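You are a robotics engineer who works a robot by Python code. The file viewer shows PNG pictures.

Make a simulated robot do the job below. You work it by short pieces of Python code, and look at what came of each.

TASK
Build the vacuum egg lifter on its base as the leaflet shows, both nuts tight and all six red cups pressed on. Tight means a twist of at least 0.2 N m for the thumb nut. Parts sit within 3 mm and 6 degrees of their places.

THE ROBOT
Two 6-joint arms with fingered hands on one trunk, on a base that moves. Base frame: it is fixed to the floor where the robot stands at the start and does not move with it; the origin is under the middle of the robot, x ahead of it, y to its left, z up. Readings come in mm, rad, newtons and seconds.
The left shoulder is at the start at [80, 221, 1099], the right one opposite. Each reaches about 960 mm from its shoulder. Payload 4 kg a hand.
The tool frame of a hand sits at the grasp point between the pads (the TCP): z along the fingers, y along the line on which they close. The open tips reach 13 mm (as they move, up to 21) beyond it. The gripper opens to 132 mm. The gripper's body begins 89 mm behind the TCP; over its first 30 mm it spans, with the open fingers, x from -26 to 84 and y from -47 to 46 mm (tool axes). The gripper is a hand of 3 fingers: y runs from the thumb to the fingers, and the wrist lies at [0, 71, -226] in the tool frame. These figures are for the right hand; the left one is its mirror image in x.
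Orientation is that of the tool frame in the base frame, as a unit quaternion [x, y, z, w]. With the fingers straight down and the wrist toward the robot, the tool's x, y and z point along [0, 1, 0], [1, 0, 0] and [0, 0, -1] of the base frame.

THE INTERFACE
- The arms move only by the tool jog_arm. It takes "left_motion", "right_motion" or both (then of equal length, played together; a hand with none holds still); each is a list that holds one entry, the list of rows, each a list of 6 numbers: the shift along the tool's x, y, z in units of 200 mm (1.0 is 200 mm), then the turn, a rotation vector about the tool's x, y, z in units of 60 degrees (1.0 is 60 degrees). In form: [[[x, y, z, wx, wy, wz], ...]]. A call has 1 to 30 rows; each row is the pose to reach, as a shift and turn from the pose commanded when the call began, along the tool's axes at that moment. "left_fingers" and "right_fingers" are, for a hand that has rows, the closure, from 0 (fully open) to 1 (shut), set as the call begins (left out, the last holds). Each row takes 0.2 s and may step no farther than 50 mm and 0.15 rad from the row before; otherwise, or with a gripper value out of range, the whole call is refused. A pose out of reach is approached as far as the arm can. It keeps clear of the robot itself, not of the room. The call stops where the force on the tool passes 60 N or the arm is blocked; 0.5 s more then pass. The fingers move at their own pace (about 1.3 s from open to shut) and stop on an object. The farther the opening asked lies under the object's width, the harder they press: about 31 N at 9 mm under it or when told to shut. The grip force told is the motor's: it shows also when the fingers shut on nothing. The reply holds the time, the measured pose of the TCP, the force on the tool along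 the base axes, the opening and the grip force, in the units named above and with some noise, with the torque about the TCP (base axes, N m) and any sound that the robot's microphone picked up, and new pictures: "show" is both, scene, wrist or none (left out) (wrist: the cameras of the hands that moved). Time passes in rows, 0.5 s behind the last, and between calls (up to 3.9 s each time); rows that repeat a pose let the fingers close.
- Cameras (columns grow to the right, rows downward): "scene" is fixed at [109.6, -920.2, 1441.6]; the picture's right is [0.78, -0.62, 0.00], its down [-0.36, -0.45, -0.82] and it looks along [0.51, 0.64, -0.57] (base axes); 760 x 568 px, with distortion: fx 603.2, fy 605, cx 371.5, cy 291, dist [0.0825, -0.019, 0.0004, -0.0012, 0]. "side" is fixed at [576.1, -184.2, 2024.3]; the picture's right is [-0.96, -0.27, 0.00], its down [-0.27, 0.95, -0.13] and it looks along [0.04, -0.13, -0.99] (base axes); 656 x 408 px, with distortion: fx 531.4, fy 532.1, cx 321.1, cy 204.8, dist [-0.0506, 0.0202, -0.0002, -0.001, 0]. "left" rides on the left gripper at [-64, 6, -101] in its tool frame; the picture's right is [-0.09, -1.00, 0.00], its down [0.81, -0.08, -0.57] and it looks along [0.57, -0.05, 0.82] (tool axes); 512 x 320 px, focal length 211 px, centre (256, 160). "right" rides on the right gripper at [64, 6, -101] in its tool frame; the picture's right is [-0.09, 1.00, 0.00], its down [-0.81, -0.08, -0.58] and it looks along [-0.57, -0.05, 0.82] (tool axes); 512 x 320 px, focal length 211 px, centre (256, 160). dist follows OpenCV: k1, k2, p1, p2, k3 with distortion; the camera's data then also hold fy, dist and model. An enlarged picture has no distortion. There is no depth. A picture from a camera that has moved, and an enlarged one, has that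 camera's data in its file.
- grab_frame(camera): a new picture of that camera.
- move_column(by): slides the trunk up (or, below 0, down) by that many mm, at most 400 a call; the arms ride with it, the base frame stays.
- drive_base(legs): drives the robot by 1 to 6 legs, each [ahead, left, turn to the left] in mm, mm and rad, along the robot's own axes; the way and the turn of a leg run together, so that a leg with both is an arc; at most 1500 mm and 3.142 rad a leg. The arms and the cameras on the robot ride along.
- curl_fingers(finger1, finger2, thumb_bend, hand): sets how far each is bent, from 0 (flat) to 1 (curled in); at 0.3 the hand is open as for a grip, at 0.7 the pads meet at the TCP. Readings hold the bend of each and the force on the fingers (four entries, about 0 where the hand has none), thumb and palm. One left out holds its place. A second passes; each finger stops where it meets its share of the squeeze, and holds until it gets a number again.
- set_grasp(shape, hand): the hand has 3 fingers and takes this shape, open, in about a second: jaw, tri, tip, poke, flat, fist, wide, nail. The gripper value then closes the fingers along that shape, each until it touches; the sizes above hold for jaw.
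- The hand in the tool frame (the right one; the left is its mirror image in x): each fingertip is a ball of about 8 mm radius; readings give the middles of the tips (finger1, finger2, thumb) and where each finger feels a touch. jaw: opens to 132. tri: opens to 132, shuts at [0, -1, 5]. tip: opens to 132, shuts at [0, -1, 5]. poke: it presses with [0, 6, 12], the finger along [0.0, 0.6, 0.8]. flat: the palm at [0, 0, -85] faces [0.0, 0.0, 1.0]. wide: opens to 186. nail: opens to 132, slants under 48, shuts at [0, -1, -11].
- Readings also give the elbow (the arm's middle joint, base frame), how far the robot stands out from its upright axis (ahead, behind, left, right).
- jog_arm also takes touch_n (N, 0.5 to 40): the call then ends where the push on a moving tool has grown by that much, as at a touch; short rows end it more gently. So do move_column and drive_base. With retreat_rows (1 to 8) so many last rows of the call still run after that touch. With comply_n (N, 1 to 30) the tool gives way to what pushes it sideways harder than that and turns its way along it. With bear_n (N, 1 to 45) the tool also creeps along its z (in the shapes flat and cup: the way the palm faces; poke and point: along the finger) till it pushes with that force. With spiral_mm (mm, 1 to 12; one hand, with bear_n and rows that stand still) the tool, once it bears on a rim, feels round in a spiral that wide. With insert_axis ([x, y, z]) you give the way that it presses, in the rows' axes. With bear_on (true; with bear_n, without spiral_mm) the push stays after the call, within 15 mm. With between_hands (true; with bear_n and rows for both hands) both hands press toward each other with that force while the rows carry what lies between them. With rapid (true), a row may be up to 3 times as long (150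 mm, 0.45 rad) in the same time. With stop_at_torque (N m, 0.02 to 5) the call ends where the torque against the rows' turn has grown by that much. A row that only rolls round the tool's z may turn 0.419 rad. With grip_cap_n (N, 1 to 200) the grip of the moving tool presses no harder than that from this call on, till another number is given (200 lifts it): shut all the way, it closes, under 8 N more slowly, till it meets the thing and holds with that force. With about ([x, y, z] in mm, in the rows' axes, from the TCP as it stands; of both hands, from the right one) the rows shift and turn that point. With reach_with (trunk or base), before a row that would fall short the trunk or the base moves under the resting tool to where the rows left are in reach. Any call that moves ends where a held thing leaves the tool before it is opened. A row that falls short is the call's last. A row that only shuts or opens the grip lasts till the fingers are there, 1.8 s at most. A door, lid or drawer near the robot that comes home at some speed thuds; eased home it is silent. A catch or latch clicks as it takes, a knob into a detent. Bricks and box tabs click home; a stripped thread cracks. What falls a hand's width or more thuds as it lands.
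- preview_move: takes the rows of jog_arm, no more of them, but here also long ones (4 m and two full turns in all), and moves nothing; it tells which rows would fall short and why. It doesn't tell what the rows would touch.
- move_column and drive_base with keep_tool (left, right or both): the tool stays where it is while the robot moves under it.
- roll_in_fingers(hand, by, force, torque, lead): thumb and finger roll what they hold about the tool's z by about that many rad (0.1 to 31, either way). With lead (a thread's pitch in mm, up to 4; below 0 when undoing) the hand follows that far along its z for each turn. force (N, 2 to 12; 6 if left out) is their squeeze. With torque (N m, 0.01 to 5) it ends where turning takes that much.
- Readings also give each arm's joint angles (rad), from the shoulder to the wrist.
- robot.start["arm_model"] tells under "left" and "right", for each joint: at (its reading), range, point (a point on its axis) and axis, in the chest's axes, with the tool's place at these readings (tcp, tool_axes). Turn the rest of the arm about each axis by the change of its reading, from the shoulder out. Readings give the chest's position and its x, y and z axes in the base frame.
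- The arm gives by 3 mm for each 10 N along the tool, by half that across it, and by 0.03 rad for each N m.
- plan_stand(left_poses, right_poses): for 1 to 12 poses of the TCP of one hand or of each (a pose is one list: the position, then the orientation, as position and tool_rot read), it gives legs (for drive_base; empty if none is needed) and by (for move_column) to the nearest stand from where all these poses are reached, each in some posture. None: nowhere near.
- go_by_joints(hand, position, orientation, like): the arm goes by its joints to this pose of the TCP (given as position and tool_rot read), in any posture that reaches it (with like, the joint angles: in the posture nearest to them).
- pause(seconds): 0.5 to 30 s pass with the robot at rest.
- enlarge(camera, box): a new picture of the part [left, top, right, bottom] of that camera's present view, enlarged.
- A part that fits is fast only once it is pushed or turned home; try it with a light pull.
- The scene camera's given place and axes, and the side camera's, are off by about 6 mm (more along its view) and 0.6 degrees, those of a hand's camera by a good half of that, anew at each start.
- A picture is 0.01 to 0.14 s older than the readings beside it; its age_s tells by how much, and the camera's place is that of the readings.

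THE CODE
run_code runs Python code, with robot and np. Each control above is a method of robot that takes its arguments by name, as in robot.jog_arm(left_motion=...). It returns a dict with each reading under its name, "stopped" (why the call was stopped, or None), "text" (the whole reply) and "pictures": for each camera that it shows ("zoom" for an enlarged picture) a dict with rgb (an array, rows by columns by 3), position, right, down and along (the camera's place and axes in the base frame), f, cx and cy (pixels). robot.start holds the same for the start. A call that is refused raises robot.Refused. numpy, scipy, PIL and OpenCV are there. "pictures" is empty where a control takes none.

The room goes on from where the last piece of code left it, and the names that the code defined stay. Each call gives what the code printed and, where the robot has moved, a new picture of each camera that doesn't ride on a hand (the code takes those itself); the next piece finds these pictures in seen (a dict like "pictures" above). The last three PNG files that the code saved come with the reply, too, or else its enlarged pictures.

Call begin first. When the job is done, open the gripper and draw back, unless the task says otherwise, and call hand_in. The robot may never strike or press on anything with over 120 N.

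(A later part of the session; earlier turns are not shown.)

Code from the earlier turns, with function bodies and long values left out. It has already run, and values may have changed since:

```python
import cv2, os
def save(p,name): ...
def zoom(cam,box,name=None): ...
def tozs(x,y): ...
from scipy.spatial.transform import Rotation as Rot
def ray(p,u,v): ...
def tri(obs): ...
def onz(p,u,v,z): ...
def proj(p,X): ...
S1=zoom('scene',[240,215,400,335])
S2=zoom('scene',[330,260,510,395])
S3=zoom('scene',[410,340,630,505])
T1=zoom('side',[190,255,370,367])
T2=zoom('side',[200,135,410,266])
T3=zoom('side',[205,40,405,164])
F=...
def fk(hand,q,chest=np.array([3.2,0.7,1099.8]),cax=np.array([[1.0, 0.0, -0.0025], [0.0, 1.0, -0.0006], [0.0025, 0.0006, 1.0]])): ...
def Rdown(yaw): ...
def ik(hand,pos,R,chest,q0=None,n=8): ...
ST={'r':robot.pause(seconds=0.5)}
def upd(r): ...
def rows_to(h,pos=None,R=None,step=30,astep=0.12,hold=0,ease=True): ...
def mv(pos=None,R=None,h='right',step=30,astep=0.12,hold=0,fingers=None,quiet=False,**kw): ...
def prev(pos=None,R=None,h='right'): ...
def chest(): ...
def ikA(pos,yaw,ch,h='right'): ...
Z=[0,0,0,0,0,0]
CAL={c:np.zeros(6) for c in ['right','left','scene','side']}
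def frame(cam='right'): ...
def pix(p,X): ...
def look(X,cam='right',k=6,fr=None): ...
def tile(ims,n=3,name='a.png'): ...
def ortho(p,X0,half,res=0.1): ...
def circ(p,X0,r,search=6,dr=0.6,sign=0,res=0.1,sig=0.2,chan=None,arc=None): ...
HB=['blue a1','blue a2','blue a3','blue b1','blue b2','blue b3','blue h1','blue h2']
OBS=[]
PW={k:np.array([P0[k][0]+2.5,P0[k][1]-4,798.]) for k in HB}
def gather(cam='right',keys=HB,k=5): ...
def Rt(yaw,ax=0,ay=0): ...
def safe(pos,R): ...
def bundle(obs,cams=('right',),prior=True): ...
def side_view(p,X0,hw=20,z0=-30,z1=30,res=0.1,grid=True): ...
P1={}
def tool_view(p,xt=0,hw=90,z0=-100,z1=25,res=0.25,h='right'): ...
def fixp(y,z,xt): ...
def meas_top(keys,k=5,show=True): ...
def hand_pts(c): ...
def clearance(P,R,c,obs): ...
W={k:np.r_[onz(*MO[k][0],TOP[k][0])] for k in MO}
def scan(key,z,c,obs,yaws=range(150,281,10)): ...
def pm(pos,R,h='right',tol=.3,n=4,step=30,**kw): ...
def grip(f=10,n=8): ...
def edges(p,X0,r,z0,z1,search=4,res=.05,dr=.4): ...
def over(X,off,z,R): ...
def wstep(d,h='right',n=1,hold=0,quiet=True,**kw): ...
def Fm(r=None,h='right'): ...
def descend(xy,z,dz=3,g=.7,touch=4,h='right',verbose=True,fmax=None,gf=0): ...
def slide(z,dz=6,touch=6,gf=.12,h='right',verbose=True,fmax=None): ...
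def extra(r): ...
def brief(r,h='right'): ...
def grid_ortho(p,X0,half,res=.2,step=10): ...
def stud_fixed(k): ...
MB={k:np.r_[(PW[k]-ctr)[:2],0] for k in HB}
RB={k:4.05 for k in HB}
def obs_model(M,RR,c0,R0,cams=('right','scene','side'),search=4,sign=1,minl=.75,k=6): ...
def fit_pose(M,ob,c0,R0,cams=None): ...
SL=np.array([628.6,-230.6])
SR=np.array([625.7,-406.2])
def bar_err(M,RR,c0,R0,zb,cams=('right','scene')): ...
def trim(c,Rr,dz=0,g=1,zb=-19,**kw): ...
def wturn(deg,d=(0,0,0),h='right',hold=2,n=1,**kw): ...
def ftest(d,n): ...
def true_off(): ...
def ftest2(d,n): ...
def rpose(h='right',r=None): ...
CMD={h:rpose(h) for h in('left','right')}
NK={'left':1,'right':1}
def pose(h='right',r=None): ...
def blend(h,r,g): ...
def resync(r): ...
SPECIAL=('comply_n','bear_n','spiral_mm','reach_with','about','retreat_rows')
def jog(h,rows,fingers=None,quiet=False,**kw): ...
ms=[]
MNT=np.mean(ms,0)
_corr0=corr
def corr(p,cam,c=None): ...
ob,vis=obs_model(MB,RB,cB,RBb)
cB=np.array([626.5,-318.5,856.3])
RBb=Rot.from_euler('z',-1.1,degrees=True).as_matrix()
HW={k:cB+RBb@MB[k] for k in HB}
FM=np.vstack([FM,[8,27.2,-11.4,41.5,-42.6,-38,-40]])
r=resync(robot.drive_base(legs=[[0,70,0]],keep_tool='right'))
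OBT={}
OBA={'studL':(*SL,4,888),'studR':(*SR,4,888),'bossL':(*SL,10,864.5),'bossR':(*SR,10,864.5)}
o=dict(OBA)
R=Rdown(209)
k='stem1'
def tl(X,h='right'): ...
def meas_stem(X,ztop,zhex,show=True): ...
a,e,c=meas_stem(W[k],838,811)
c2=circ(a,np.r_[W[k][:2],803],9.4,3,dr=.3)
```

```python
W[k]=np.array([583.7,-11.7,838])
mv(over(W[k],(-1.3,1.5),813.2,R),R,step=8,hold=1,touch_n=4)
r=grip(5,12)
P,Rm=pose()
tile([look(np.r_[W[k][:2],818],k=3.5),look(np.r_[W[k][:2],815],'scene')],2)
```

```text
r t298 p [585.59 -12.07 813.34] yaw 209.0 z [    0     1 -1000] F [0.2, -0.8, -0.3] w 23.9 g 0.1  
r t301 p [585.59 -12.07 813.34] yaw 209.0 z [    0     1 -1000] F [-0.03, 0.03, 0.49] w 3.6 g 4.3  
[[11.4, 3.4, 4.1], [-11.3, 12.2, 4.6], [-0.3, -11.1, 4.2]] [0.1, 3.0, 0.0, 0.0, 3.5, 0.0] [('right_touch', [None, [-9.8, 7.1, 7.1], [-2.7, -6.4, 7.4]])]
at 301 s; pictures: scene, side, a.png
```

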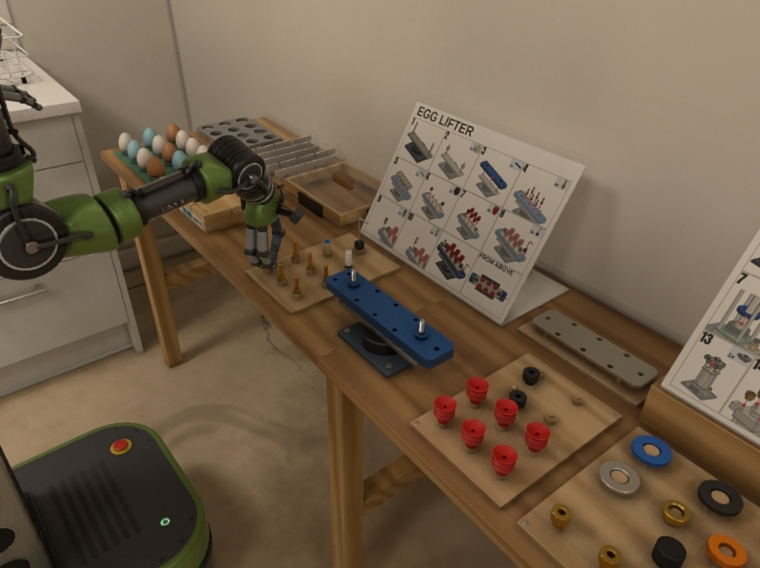

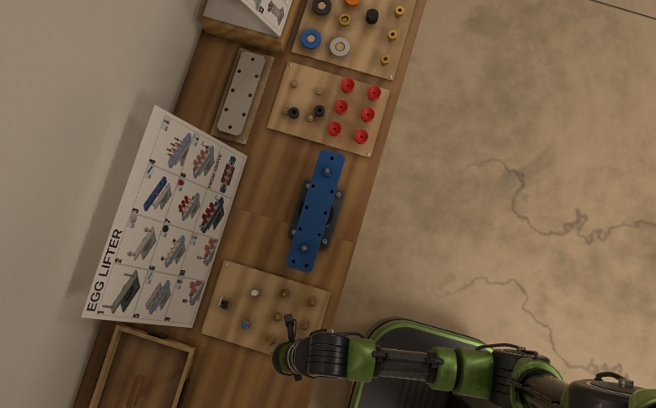

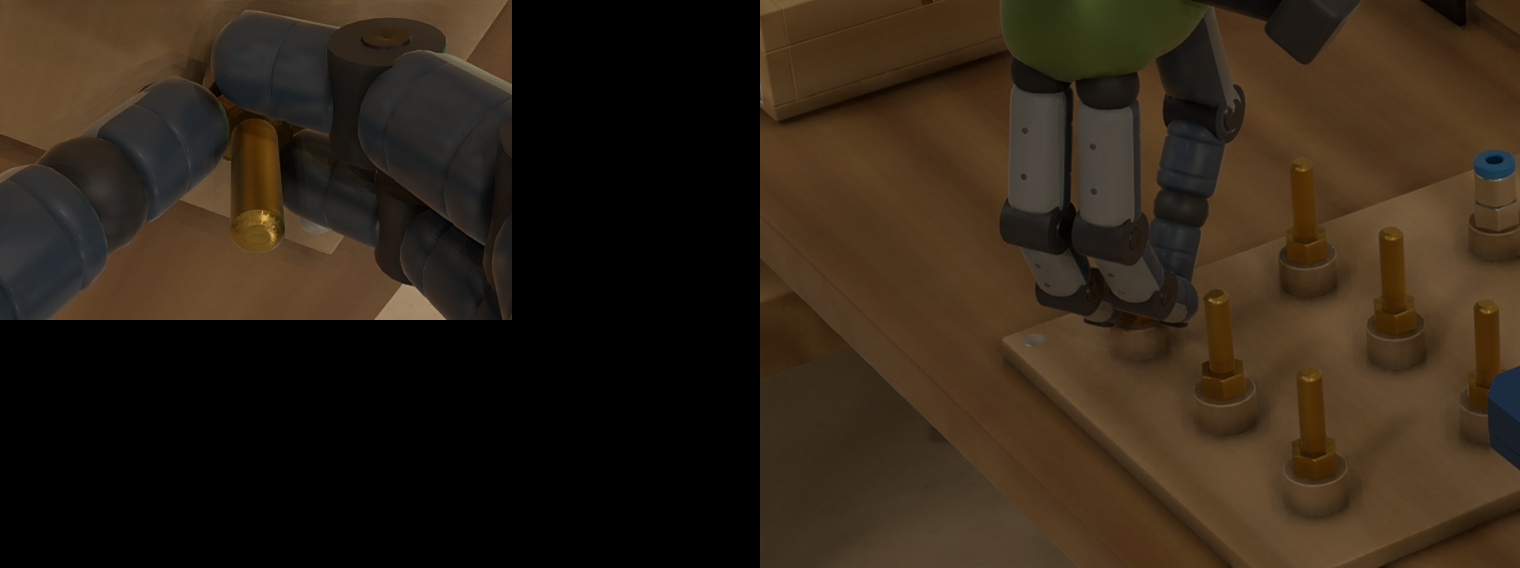

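```python
jog('right',[Z]*3,fingers=.82)
P,_=pose();mv([P[0],P[1],900],R,step=15)
jog('right',[Z]*5,fingers=.1,quiet=True)
FE={k:(HW[k],4.05,1) for k in HB}
FE['fit']=(np.array([711.3,-32.2,822]),2.9,1)
FE['scr1']=(np.array([556.5,12.5,788]),3.5,0);FE['scr2']=(np.array([795,-150,787]),3.5,0)
for i in range(1,7): FE['cup%d'%i]=(W['cup%d'%i],2.9,1)
mv([680,-60,900],Rdown(215),hold=2)
fr=frame();vis=[]
for k in('fit','scr1','scr2'):
    for cam in('right','scene','side'):
        z=look(FE[k][0],cam,5,fr if cam=='right' else None)
        if z is None: continue
        c=circ(z,FE[k][0],FE[k][1],5,dr=.8,sign=FE[k][2]);print(k,cam,c['X'],round(c['r'],2),c['inl']);vis.append(c['vis'])
tile(vis,5)
```

```text
r t303 p [585.59 -12.07 813.34] yaw 209.0 z [    0     1 -1000] F [0.03, -0.03, 0.56] w 22.8 g 0.1  
r t304 p [585.6  -12.95 900.33] yaw 209.0 z [    0     1 -1000] F [-0.3, 0.1, -0.8] w 23.2 g 0.0  
r t308 p [680.6  -59.87 900.4 ] yaw 215.0 z [   -1    -1 -1000] F [0.25, -0.12, -0.29] w 118.8 g 0.0  
fit right [710.3  -29.23 822.  ] 2.96 1.0
fit scene [714.66 -28.   822.  ] 2.69 0.8333333333333334
fit side [715.54 -35.3  822.  ] 1.95 0.4111111111111111
scr1 right [551.65  13.2  788.  ] 3.54 0.45555555555555555
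scr1 scene [553.57  16.01 788.  ] 2.99 0.5
scr1 side [556.54  12.69 788.  ] 3.45 0.7888888888888889
scr2 scene [ 798.5  -146.89  787.  ] 3.96 0.7666666666666667
scr2 side [ 795.92 -150.02  787.  ] 3.8 0.4888888888888889
at 308 s; pictures: scene, side, a.png
```

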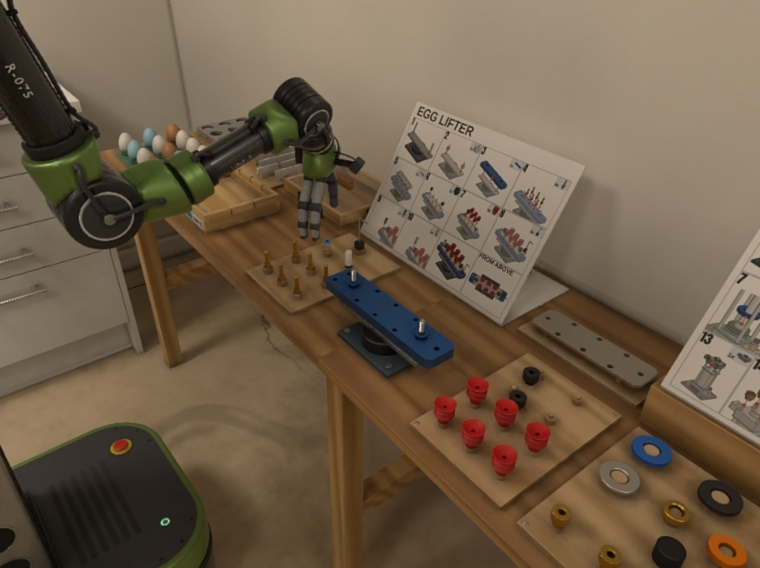

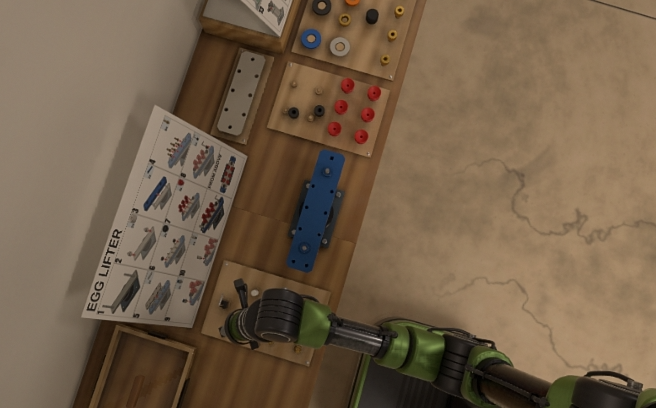

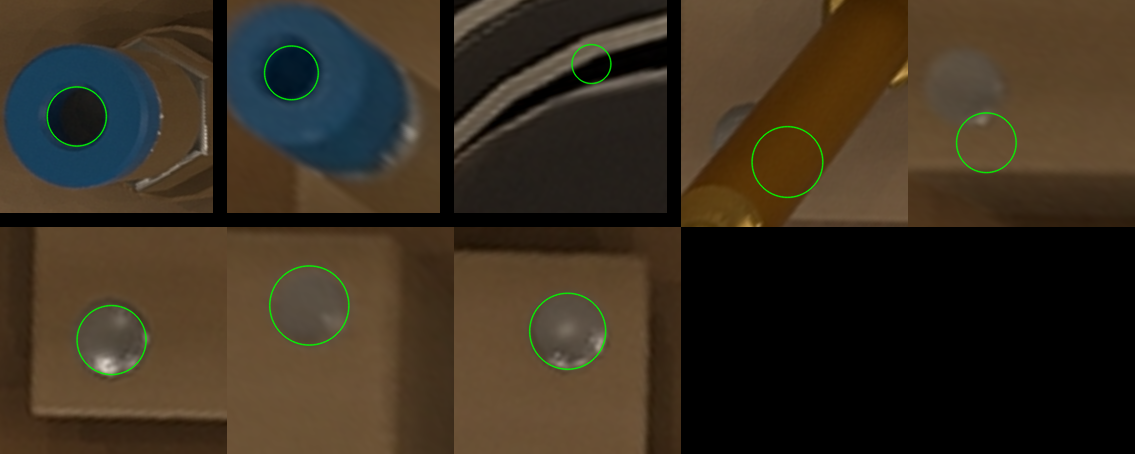

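```python
FE.pop('scr1');FE.pop('scr2');FE['fit']=(np.array([711,-31,823.]),2.85,1)
OBS2=[]
def gather2(keys,cam='right',k=5):
    fr=frame(cam) if cam in('right','left') else None;got=[]
    for key in keys:
        X,rr,sg=FE[key];z=look(X,cam,k,fr)
        if z is None: continue
        c=circ(z,X,rr,6,dr=.4,sign=sg)
        if c['inl']>.8 and abs(c['r']-rr)<.35:
            OBS2.append((cam,key,{a:b for a,b in z['raw'].items() if a!='rgb'},c['uv'],ST['r']['clock']));got.append(key)
    print(got)
KK=['fit','blue h1','blue h2','blue a1','blue b1','blue a2','blue b2']
gather2(KK)
for pos,Rr in [([720,-40,880],Rt(210)),([730,-110,900],Rt(210)),([690,-20,890],Rt(260)),([740,-70,900],Rt(255)),([690,-140,940],Rt(200,0,20)),([660,-230,930],Rt(195)),([640,-240,930],Rt(250)),([640,-300,935],Rt(215,0,20)),([640,-240,935],Rt(215,0,-20)),([630,-270,935],Rt(215,20,0)),([630,-270,935],Rt(215,-12,0))]:
    if safe(pos,Rr):
        mv(pos,Rr,hold=1,quiet=True)
        for j in range(3): wstep([0,0,.8 if j%2 else -.8])
        gather2(KK)
```

```text
['fit']
['fit']
['fit', 'blue h1', 'blue h2']
['fit', 'blue h1']
['fit']
['fit', 'blue h1', 'blue h2']
['fit', 'blue h1', 'blue h2', 'blue a1', 'blue b1']
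['fit', 'blue h1', 'blue h2', 'blue a1', 'blue b1', 'blue a2', 'blue b2']
['blue h1', 'blue h2', 'blue a1', 'blue b1', 'blue a2', 'blue b2']
['blue h1', 'blue h2', 'blue a1', 'blue b1']
['fit', 'blue h1', 'blue h2', 'blue a1', 'blue b1', 'blue a2', 'blue b2']
['blue h1', 'blue h2', 'blue a1', 'blue b1', 'blue a2', 'blue b2']
at 342 s; pictures: scene, side, 916_zoom.png, 917_zoom.png, 918_zoom.png
```

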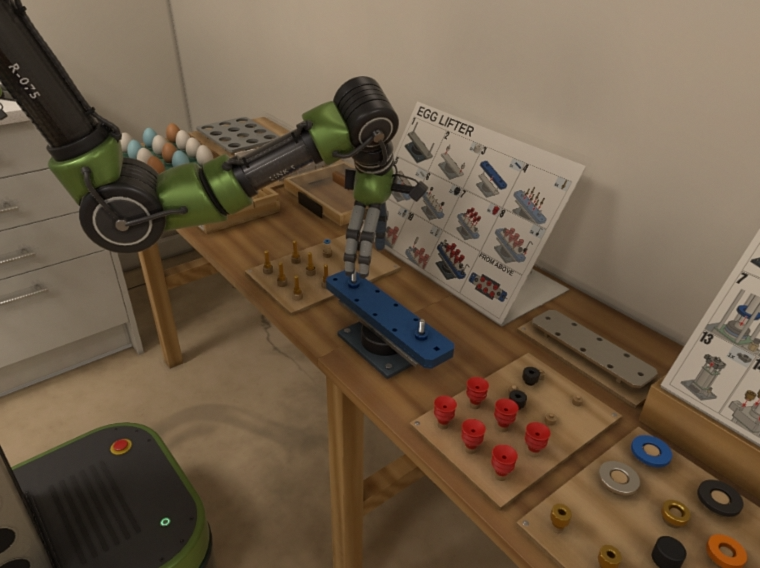

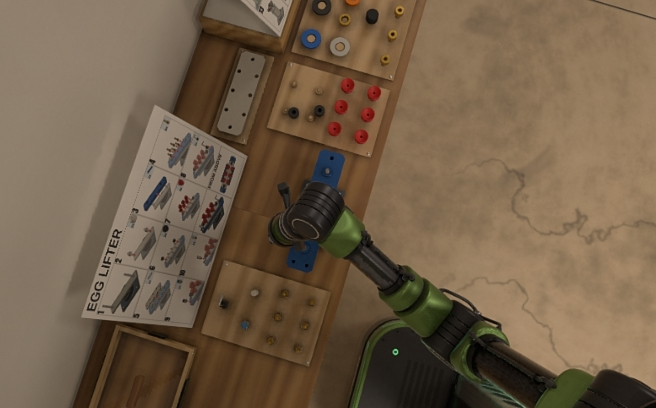

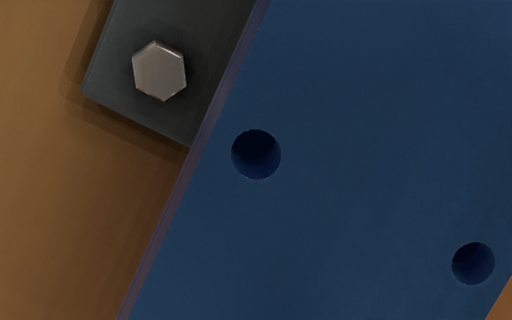

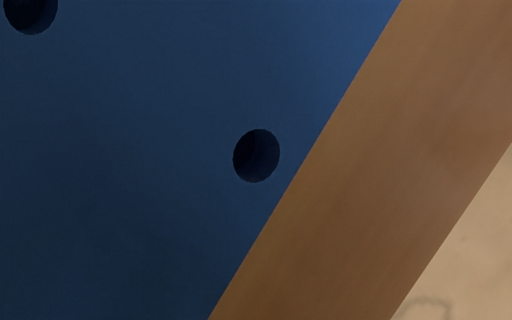

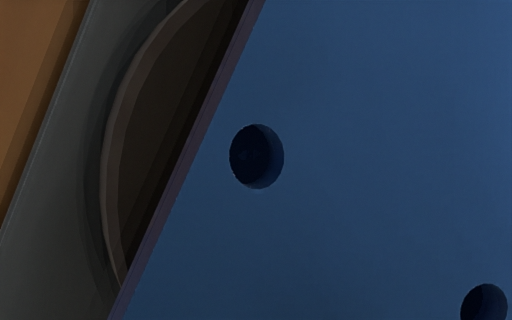

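```python
mv([640,-100,960],Rdown(215),quiet=True)
O2=[(o[0],'N'+o[1],*o[2:]) for o in OBS2]
for k in FE: PW['N'+k]=FE[k][0].copy()
cal,pts,e,s=bundle(O2)
print(cal['right'][:3],np.degrees(cal['right'][3:]),e.std(0))
for k in pts: print(k,pts[k],PW[k])
ts=np.array([o[4] for o in O2])
for t in np.unique(ts): print(t,e[ts==t].mean(0),e[ts==t].std(0))
n0=len(OBS2)
gather2(HB,'scene',6);gather2(HB,'side',6)
mv([640,-250,960],Rdown(215),quiet=True)
gather2(['fit'],'scene',6);gather2(['fit'],'side',6)
O2=[(o[0],'N'+o[1],*o[2:]) for o in OBS2]
cal2,pts2,e,s=bundle(OBS+O2,('right','scene','side'))
for c in cal2: print(c,cal2[c][:3],np.degrees(cal2[c][3:]))
for k in pts2: print(k,pts2[k])
print(e[len(OBS)+n0:].T)
```

```text
[-0.59  2.45 -0.61] [0.04 0.15 0.13] [0.54 0.37]
Nblue a1 [ 604.99 -269.37  855.84] [ 605.59 -268.41  856.3 ]
Nblue a2 [ 604.34 -319.06  856.02] [ 604.69 -318.01  856.3 ]
Nblue b1 [ 648.72 -270.11  855.66] [ 649.26 -269.29  856.3 ]
Nblue b2 [ 648.09 -319.86  855.82] [ 648.26 -318.94  856.3 ]
Nblue h1 [ 612.76 -196.14  854.84] [ 613.83 -196.28  856.3 ]
Nblue h2 [ 642.6  -196.4   854.11] [ 643.54 -196.85  856.3 ]
Nfit [710.76 -30.78 822.41] [711. -31. 823.]
308.0 [-0.32 -1.02] [0. 0.]
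310.6 [0.37 0.22] [0. 0.]
312.7 [ 0.76 -0.18] [0.24 0.11]
317.2 [-0.25  0.09] [0.18 0.14]
320.0 [-0.08 -0.32] [0. 0.]
323.7 [-0.37  0.02] [0.18 0.16]
326.7 [-0.09  0.  ] [0.09 0.16]
330.1 [-0.05 -0.07] [0.13 0.06]
333.6 [-0.55 -0.66] [0.21 0.04]
336.6 [-0.47 -0.04] [0.06 0.13]
339.2 [0.91 0.3 ] [0.44 0.08]
342.0 [0.27 0.44] [0.08 0.05]
['blue a1', 'blue a2', 'blue a3', 'blue b1', 'blue b2', 'blue b3', 'blue h1', 'blue h2']
['blue a1', 'blue a2', 'blue a3', 'blue b1', 'blue b2', 'blue b3', 'blue h1', 'blue h2']
['fit']
[]
right [-1.48  2.02 -0.71] [-0.12  0.29  0.27]
scene [-0.66  2.28 -0.35] [ 0.14  0.35 -0.7 ]
side [ 0.16 -6.53 -2.34] [-0.37  0.    0.14]
Nblue a1 [ 604.97 -269.01  855.53]
Nblue a2 [ 604.14 -318.82  855.59]
Nblue a3 [ 603.28 -368.66  855.67]
Nblue b1 [ 648.85 -269.78  855.45]
Nblue b2 [ 648.08 -319.56  855.62]
Nblue b3 [ 647.3  -369.29  855.64]
Nblue h1 [ 613.02 -195.98  855.21]
Nblue h2 [ 643.01 -196.33  854.72]
Nfit [710.92 -30.52 822.47]
blue a1 [ 700.65 -274.9   798.77]
blue a2 [ 700.78 -324.76  798.75]
blue a3 [ 700.9  -374.61  798.82]
blue b1 [ 744.45 -274.85  798.76]
blue b2 [ 744.44 -324.77  798.92]
blue b3 [ 744.54 -374.64  799.11]
blue h1 [ 707.42 -202.05  798.82]
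blue h2 [ 737.23 -202.06  798.71]
[[ 0.02  0.02 -0.04  0.15  0.18  0.04 -0.25 -0.16  0.07 -0.07 -0.02  0.11 -0.03  0.02 -0.08  0.05  0.05]
 [-0.02 -0.03  0.    0.05 -0.   -0.   -0.07  0.38 -0.14 -0.12 -0.03 -0.18 -0.18  0.03  0.11  0.24  0.11]]
at 346 s; pictures: scene, side, 936_zoom.png, 938_zoom.png, 939_zoom.png
```

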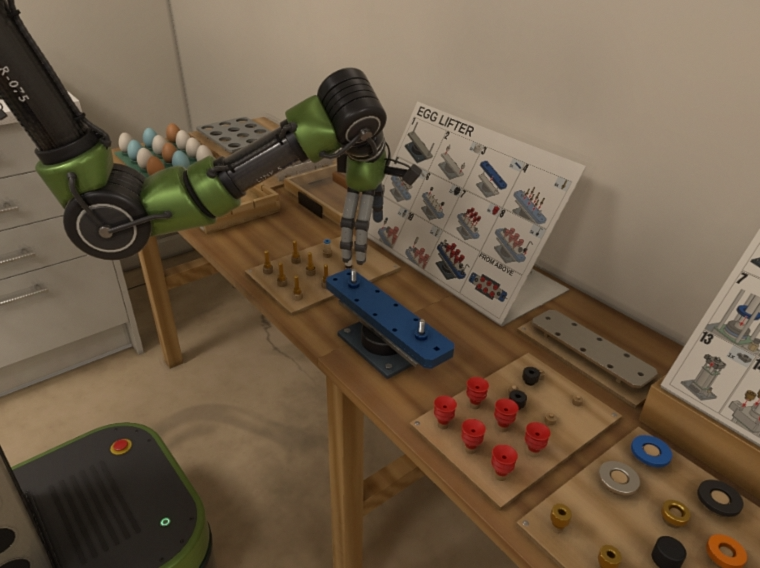

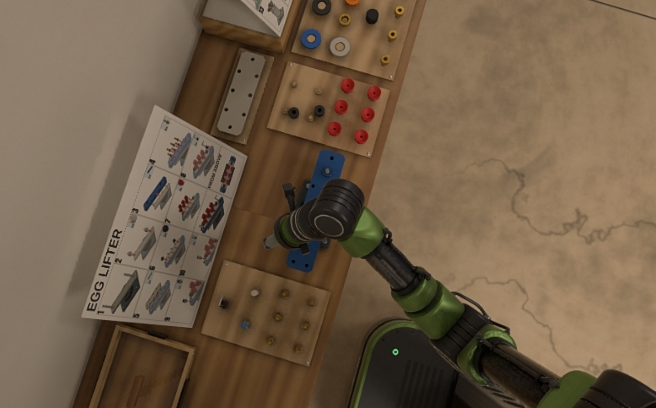

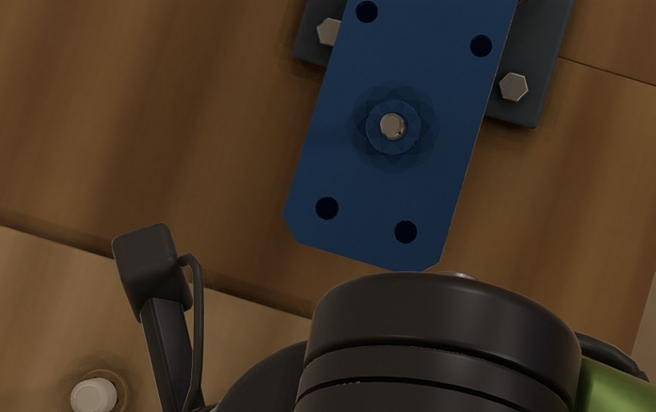

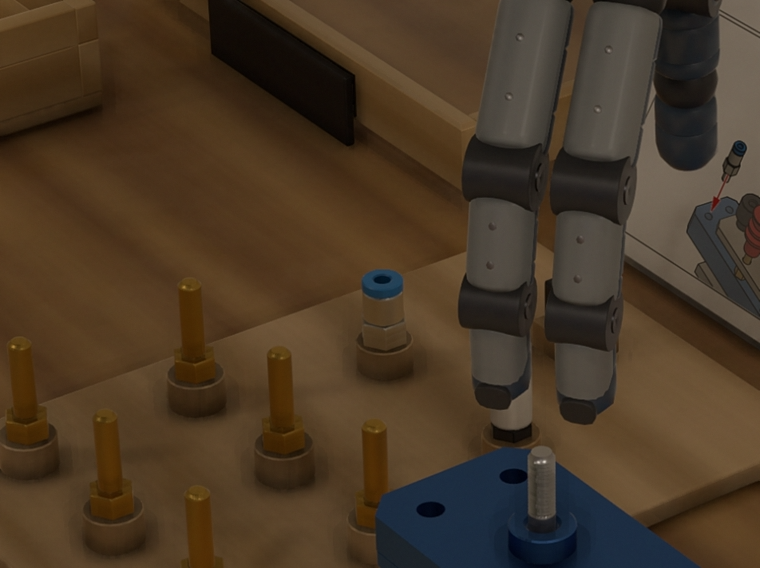

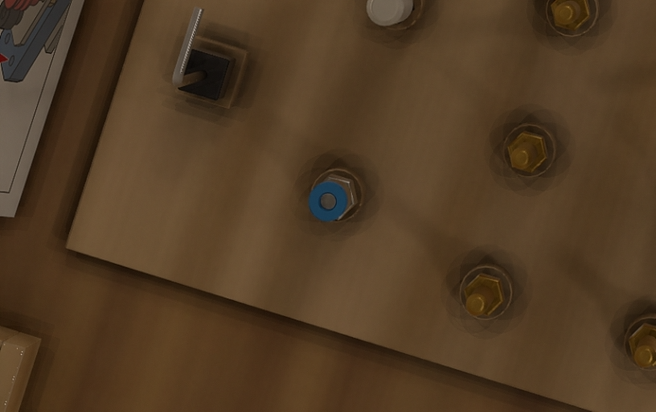

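```python
CAL.update(cal2);PW.update(pts2)
S1c,S2c,S3c=[corr(s,'scene') for s in(S1,S2,S3)];T1c,T2c,T3c=[corr(s,'side') for s in(T1,T2,T3)]
mp={id(S1):S1c,id(S2):S2c,id(S3):S3c,id(T1):T1c,id(T2):T2c,id(T3):T3c}
for k,o in F.items():
    X,er=tri([(mp[id(a[0])],a[1]+.5,a[2]+.5) for a in o])
    if not k.startswith(('blue','bar')): print(k,X,X-P1[k],er)
    P1[k]=X
HW={k:pts2['N'+k].copy() for k in HB}
for k in HW: HW[k][2]=855.5
cB=np.mean([HW[k] for k in HB[:6]],0)
ctr=np.mean([PW[k] for k in HB[:6]],0)
MB.update({k:np.r_[(PW[k]-ctr)[:2],0] for k in HB})
print(cB,MB)
ims=[]
for k,zc in [('stem2',815),('fitting',815),('silencer',815)]:
    X=P1[k].copy();X[2]=zc
    ims.append(side_view(look(X,'scene'),X,20,-35,30))
tile(ims,3)
```

```text
studL top [ 626.93 -229.95  886.65] [-0.93 -0.16 -1.35] [1.37, 1.37]
studR top [ 624.92 -404.73  886.07] [-0.42 -1.03 -0.17] [1.15, 1.15]
studR base [ 624.44 -406.7   823.69] [-0.22 -0.97 -0.37] [0.65, 0.65]
nut1 [ 741.62 -533.38  811.47] [ 0.63 -0.56  0.97] [0.11, 0.11]
nut2 [ 684.67 -555.02  811.48] [ 0.53 -0.95  0.76] [0.31, 0.31]
sp1 [ 740.83 -592.71  802.98] [ 0.84 -0.64  1.23] [0.0, 0.0]
sp2 [ 699.91 -603.92  812.98] [ 0.74 -0.91  1.09] [0.23, 0.23]
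cup1 [ 637.55 -516.48  825.45] [ 0.19 -1.18  0.35] [0.39, 0.39]
cup2 [ 572.44 -515.58  826.4 ] [-0.07 -1.6   0.04] [0.39, 0.39]
cup3 [ 636.42 -570.97  826.03] [ 0.38 -1.28  0.64] [0.52, 0.52]
cup4 [ 571.64 -569.94  826.12] [ 0.14 -1.69  0.34] [0.45, 0.45]
cup5 [ 635.05 -625.82  826.38] [ 0.58 -1.34  0.9 ] [0.31, 0.31]
cup6 [ 570.73 -624.6   826.43] [ 0.35 -1.75  0.62] [0.38, 0.38]
tray2 screw [ 545.56 -490.02  789.46] [-0.16 -1.67 -0.34] [0.87, 0.87]
tray2 screw2 [ 785.72 -652.05  789.8 ] [ 1.15 -0.41  1.75] [0.53, 0.53]
stem1 [581.3  -10.86 834.5 ] [-1.59  1.65 -3.63] [0.56, 0.56]
stem2 [580.44 -65.17 834.92] [-1.46  1.06 -3.17] [0.51, 0.51]
stem3 [ 579.67 -120.59  835.25] [-1.32  0.51 -2.72] [0.4, 0.4]
stem4 [647.19 -10.87 833.63] [-1.14  1.92 -3.19] [0.15, 0.15]
stem5 [645.6  -66.29 834.81] [-1.04  1.34 -2.74] [0.08, 0.08]
stem6 [ 644.96 -122.2   835.66] [-0.92  0.82 -2.3 ] [0.49, 0.49]
fitting [710.13 -30.66 822.74] [-0.69  1.96 -2.6 ] [0.68, 0.68]
silencer [ 708.83 -106.41  835.34] [-0.6   1.24 -1.97] [0.08, 0.08]
tray1 screw [554.66  14.06 788.  ] [-1.7   1.88 -4.24] [0.38, 0.38]
tray1 screw2 [ 794.76 -149.    788.45] [ 0.01  1.32 -1.19] [0.34, 0.34]
[ 626.1  -319.18  855.5 ] {'blue a1': array([-21.98,  49.86,   0.  ]), 'blue a2': array([-21.84,  -0.  ,   0.  ]), 'blue a3': array([-21.73, -49.86,   0.  ]), 'blue b1': array([21.83, 49.9 ,  0.  ]), 'blue b2': array([21.81, -0.02,  0.  ]), 'blue b3': array([ 21.91, -49.88,   0.  ]), 'blue h1': array([-15.21, 122.71,   0.  ]), 'blue h2': array([ 14.6 , 122.69,   0.  ]), 'bossL': array([ 0. , 87.7,  8. ]), 'bossR': array([  0. , -87.7,   8. ])}
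at 346 s; pictures: a.png
```

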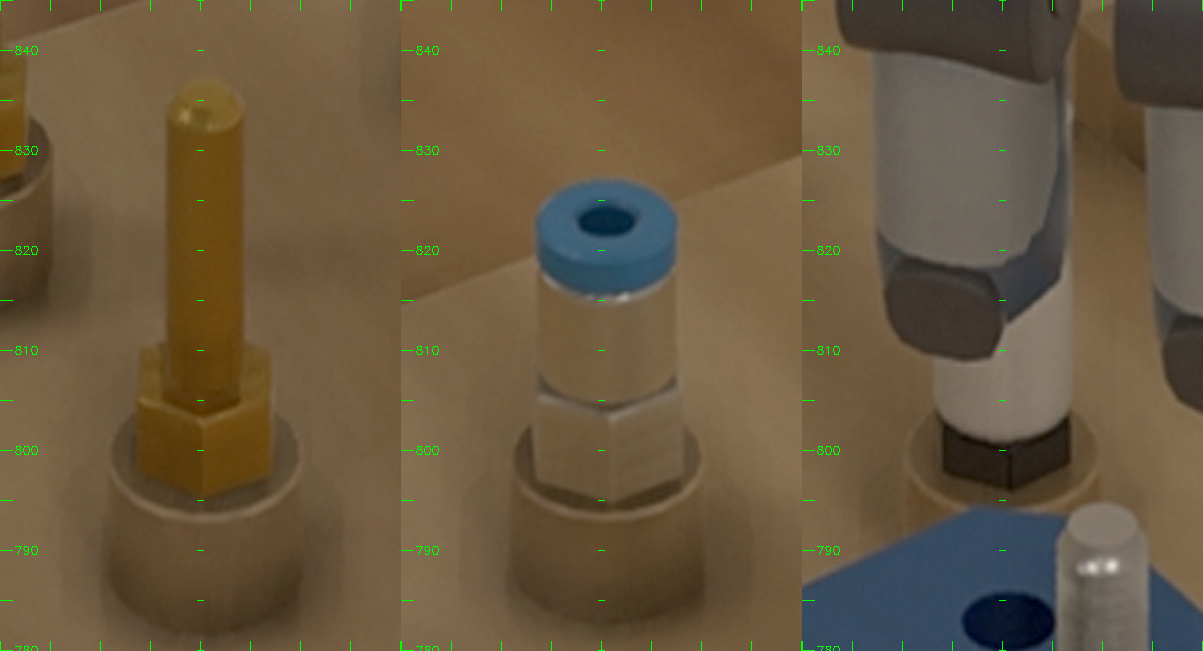

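```python
for i in range(1,7): W['stem%d'%i]=np.r_[P1['stem%d'%i][:2],834.5]
R=Rdown(209);k='stem1'
mv([600,-80,940],R,fingers=.82)
GO=np.array([-1.0,2.0])
def locate_stem(k):
    mv(over(W[k],GO,860,R),R,quiet=True)
    mv(over(W[k],GO,830,R),R,step=10,hold=1,quiet=True)
    a,e,c=meas_stem(W[k],834.5,807.5)
    c2=circ(a,np.r_[W[k][:2],799.5],9.4,3,dr=.3);print('holder',c2['X'],round(c2['r'],2),c2['inl'])
    return a,e,c,c2
a,e,c,c2=locate_stem(k)
tile([a,e['vis'],c['vis'],c2['vis']],2)
```

```text
r t348 p [599.8  -79.67 940.  ] yaw 209.0 z [    0    -1 -1000] F [-0.9, 0.5, -1.0] w 29.5 g 0.8  
shaft [582.44 -10.28 834.5 ] 3.7750000000000004 top [582.49 -10.78 834.5 ] 2.61 0.6444444444444445
holder [582.26 -11.04 799.5 ] 9.4 0.7333333333333333
at 350 s; pictures: scene, side, a.png
```

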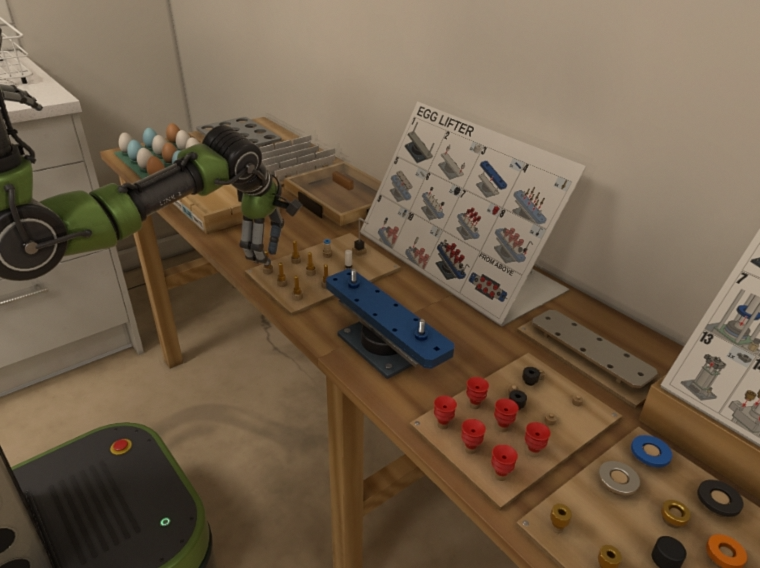

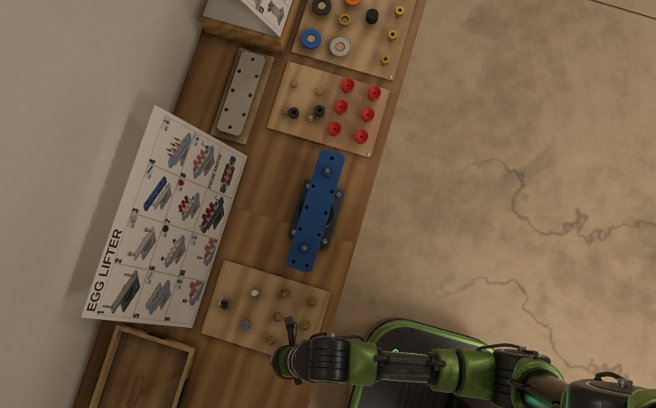

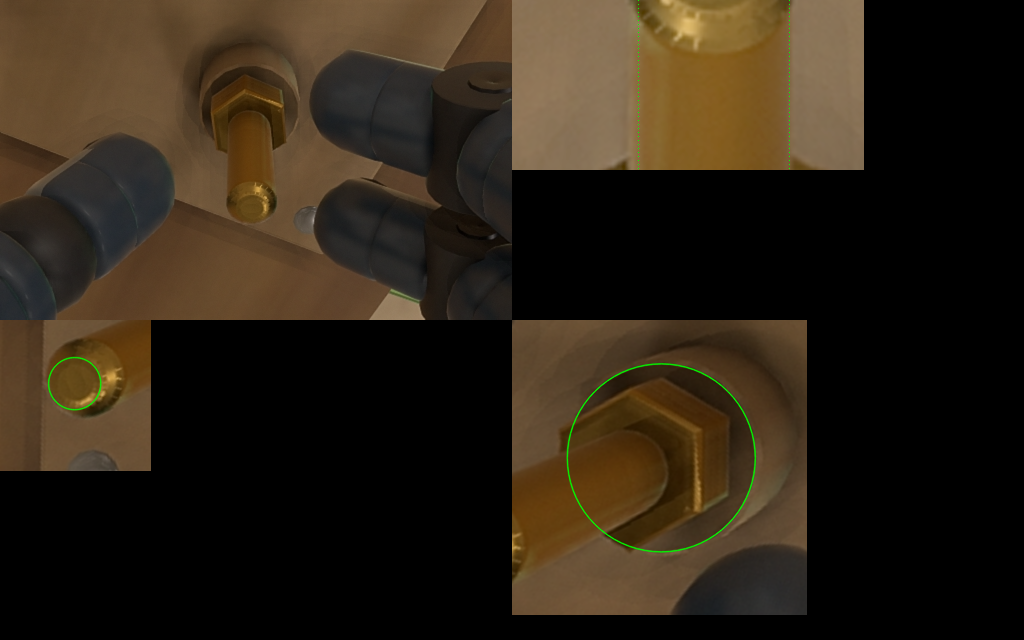

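```python
W[k][:2]=[582.4,-10.8]
mv(over(W[k],GO,809.3,R),R,step=8,hold=1,touch_n=4)
r=grip(5,12)
tile([look(np.r_[W[k][:2],815],k=3.5),look(np.r_[W[k][:2],815],'scene')],2)
```

```text
r t352 p [584.45 -10.84 809.74] yaw 209.0 z [    0    -1 -1000] F [-0.8, -0.3, 0.5] w 22.8 g 0.1  
r t356 p [584.45 -10.84 809.74] yaw 209.0 z [    0    -1 -1000] F [-0.64, -0.66, 0.42] w 5.1 g 4.7  
[[12.5, 8.7, 4.9], [-12.9, 12.3, 5.6], [-0.3, -11.4, 4.1]] [3.2, 5.4, 0.1, 0.0, 4.7, 0.0] [('right_touch', [[5.3, 7.8, 11.9], [-7.7, 7.6, 8.2], [-0.7, -3.5, 4.4]])]
at 356 s; pictures: scene, side, a.png
```

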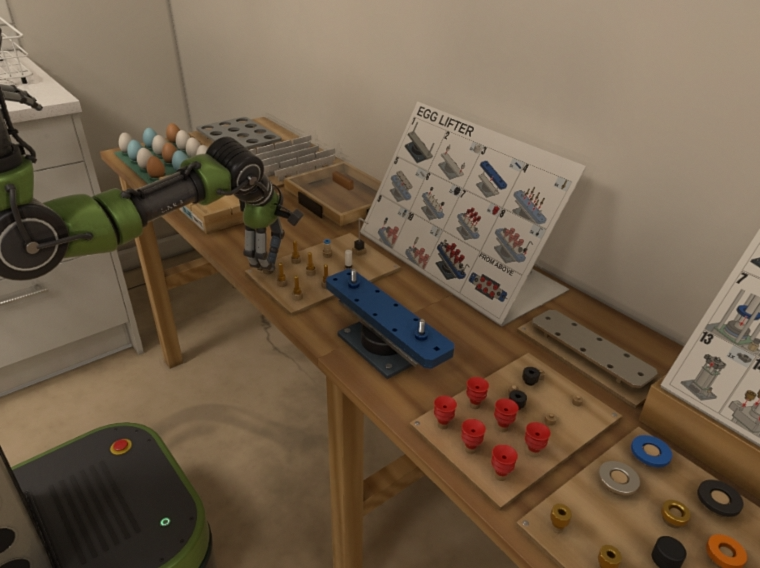

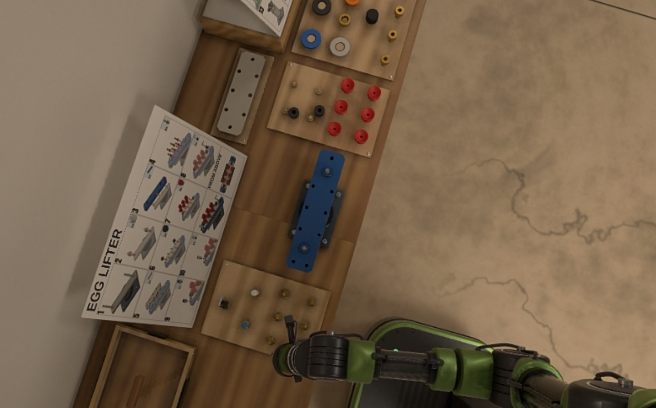

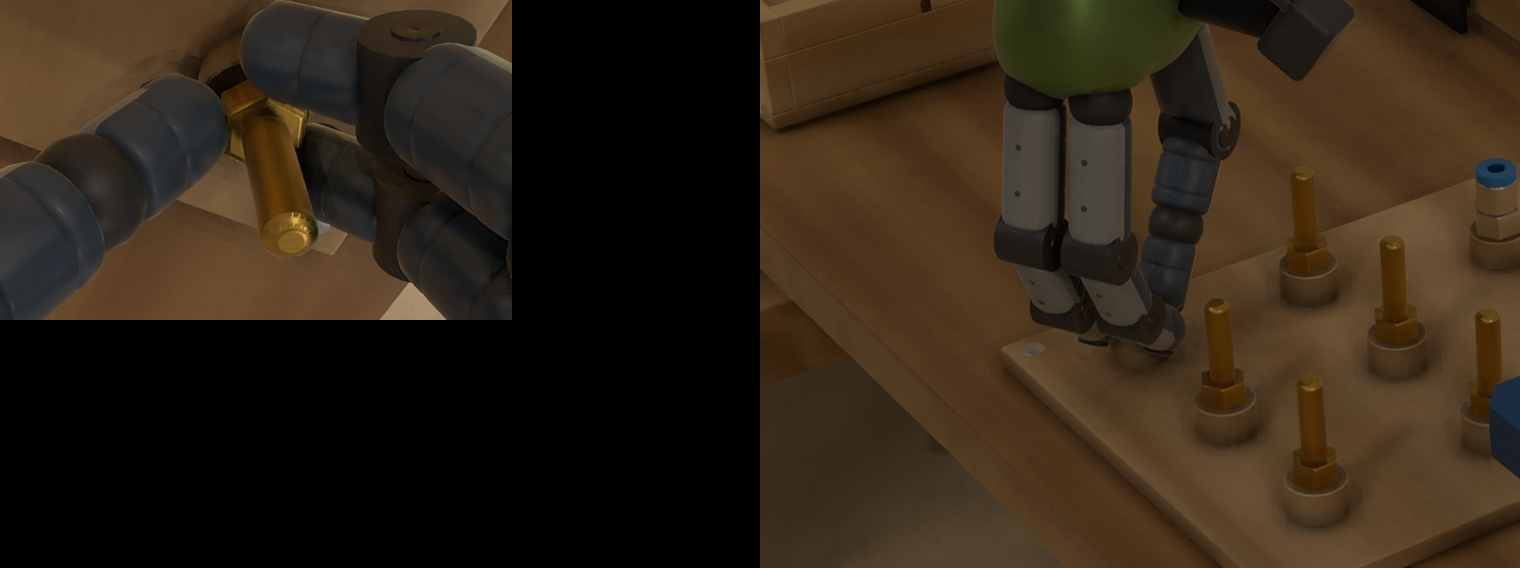

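```python
jog('right',[Z]*3,fingers=.82)
wstep([0,0,10],n=2,hold=1)
a,e,c=meas_stem(W[k],834.5,807.5)
GO=np.array([0.2,2.5])
mv(over(W[k],GO,811.6,R),R,step=8,hold=1,touch_n=4)
r=grip(5,12)
tile([a,look(np.r_[W[k][:2],815],k=3.5),look(np.r_[W[k][:2],815],'scene')],3)
```

```text
r t357 p [584.45 -10.84 809.74] yaw 209.0 z [    0    -1 -1000] F [-0.47, -0.11, 0.36] w 24.1 g 0.1  
shaft [581.22 -11.4  834.5 ] 3.725 top [580.77 -10.78 834.5 ] 2.73 0.4777777777777778
r t359 p [584.41  -9.33 811.86] yaw 209.1 z [    1     1 -1000] F [-0.5, 0.8, -0.1] w 24.1 g 0.1  
r t362 p [584.41  -9.33 811.86] yaw 209.1 z [    1     1 -1000] F [-0.92, -0.78, 0.13] w 6.3 g 3.4  
[[12.1, 11.1, 5.3], [-12.2, 12.0, 5.3], [0.3, -11.2, 4.4]] [2.3, 1.6, 0.0, 0.0, 1.2, 0.0] [('right_touch', [[6.3, 8.5, 12.0], [-5.5, 8.5, 8.3], [1.2, -3.1, 3.8]])]
at 362 s; pictures: scene, side
```

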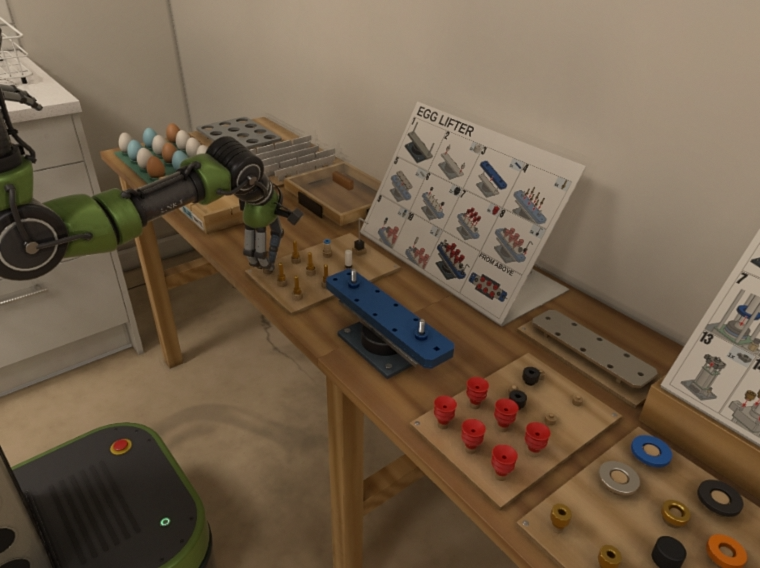

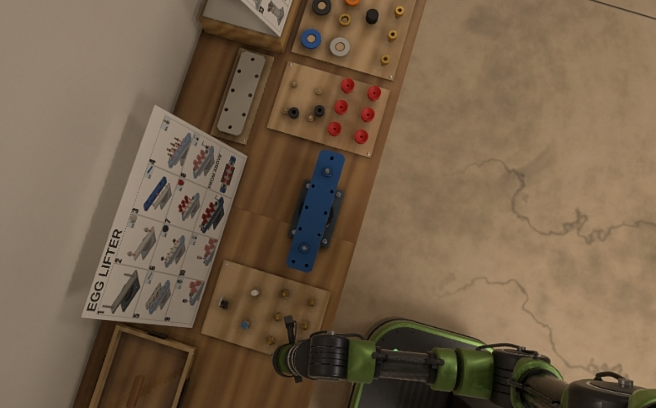

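```python
def tile(ims,n=3,name='a.png'):
    ims=[i['rgb'] if isinstance(i,dict) else i for i in ims if i is not None]
    rows=[]
    for j in range(0,len(ims),n):
        H=max(i.shape[0] for i in ims[j:j+n]);rows.append(np.hstack([np.pad(i,((0,H-i.shape[0]),(0,0),(0,0))) for i in ims[j:j+n]]))
    Wd=max(r.shape[1] for r in rows);out=np.vstack([np.pad(r,((0,0),(0,Wd-r.shape[1]),(0,0))) for r in rows])
    s=min(1,1900/max(out.shape[:2]))
    if s<1: out=cv2.resize(out,None,fx=s,fy=s,interpolation=cv2.INTER_AREA)
    save(out,name)
def bright(p,g=.7,s=1):
    im=(255*((p['rgb'] if isinstance(p,dict) else p)/255.)**g).astype(np.uint8)
    return cv2.resize(im,None,fx=s,fy=s,interpolation=cv2.INTER_CUBIC) if s!=1 else im
def feel(r=None):
    r=r or ST['r'];print('tips',r['right_fingertips'],'f',r['right_finger forces'],'touch',r.get('right_touch'),'w',r['right_width'],'F',Fm(r))
r=jog('right',[Z]*4,quiet=True);feel()
sc=look(np.r_[W[k][:2],810],'scene')
tile([bright(look(np.r_[W[k][:2],812],k=5),s=1.7),bright(sc['rgb'][170:400,260:500],s=2.5)],2)
```

```text
tips [[12.1, 11.1, 5.3], [-12.2, 12.0, 5.3], [0.3, -11.2, 4.4]] f [2.4, 1.6, 0.0, 0.0, 1.2, 0.0] touch [[5.9, 9.0, 12.0], [-6.1, 8.7, 8.1], [0.3, -3.2, 4.7]] w 6.3 F [-1.58 -1.44  0.14]
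at 363 s; pictures: scene, side, a.png
```

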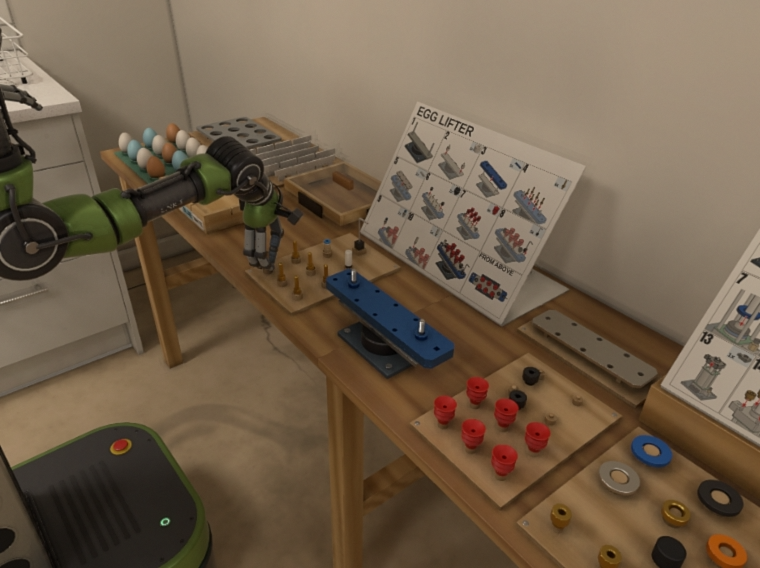

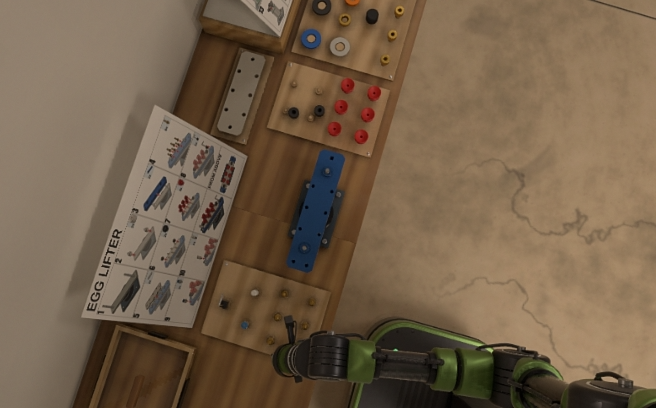

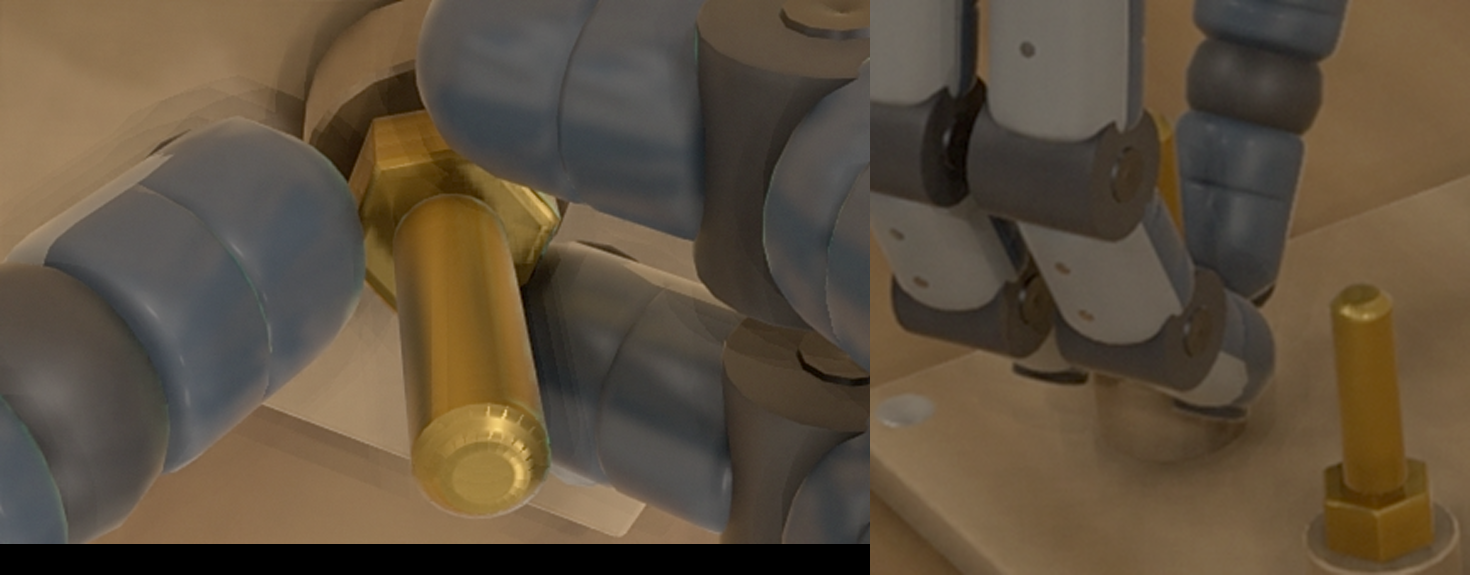

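```python
for i in range(3):
    wstep([0,0,1],hold=5);print(pose()[0]);feel()
sc=look(np.r_[W[k][:2],810],'scene')
tile([bright(look(np.r_[W[k][:2],815],k=5),s=1.7),bright(sc['rgb'][170:400,260:500],s=2.5)],2)
```

```text
[584.65  -9.1  812.95]
tips [[11.9, 10.2, 5.3], [-12.2, 12.0, 5.3], [-0.3, -10.6, 2.3]] f [3.9, 1.6, 0.0, 0.0, 2.1, 0.0] touch [[5.5, 9.2, 11.7], [-6.0, 8.0, 5.2], [-1.0, -1.4, 3.5]] w 5.8 F [-0.72 -2.45 -0.76]
[584.48  -9.32 813.76]
tips [[12.5, 10.0, 4.5], [-12.2, 12.0, 5.3], [-0.3, -10.6, 2.3]] f [3.4, 2.4, 0.0, 0.1, 2.0, 0.0] touch [[6.2, 7.8, 11.2], [-5.5, 9.4, 7.7], [0.0, -2.0, 3.1]] w 6.6 F [-1.95 -1.61 -1.55]
[584.48  -9.32 814.77]
tips [[11.9, 9.0, 5.2], [-12.2, 12.0, 5.3], [0.3, -11.0, 3.9]] f [2.3, 1.5, 0.0, 0.1, 2.1, 0.1] touch [[6.1, 6.4, 4.7], [-5.5, 7.9, 5.6], [0.6, -3.5, 4.6]] w 5.6 F [-0.17 -0.52 -0.35]
at 367 s; pictures: scene, side, a.png
```

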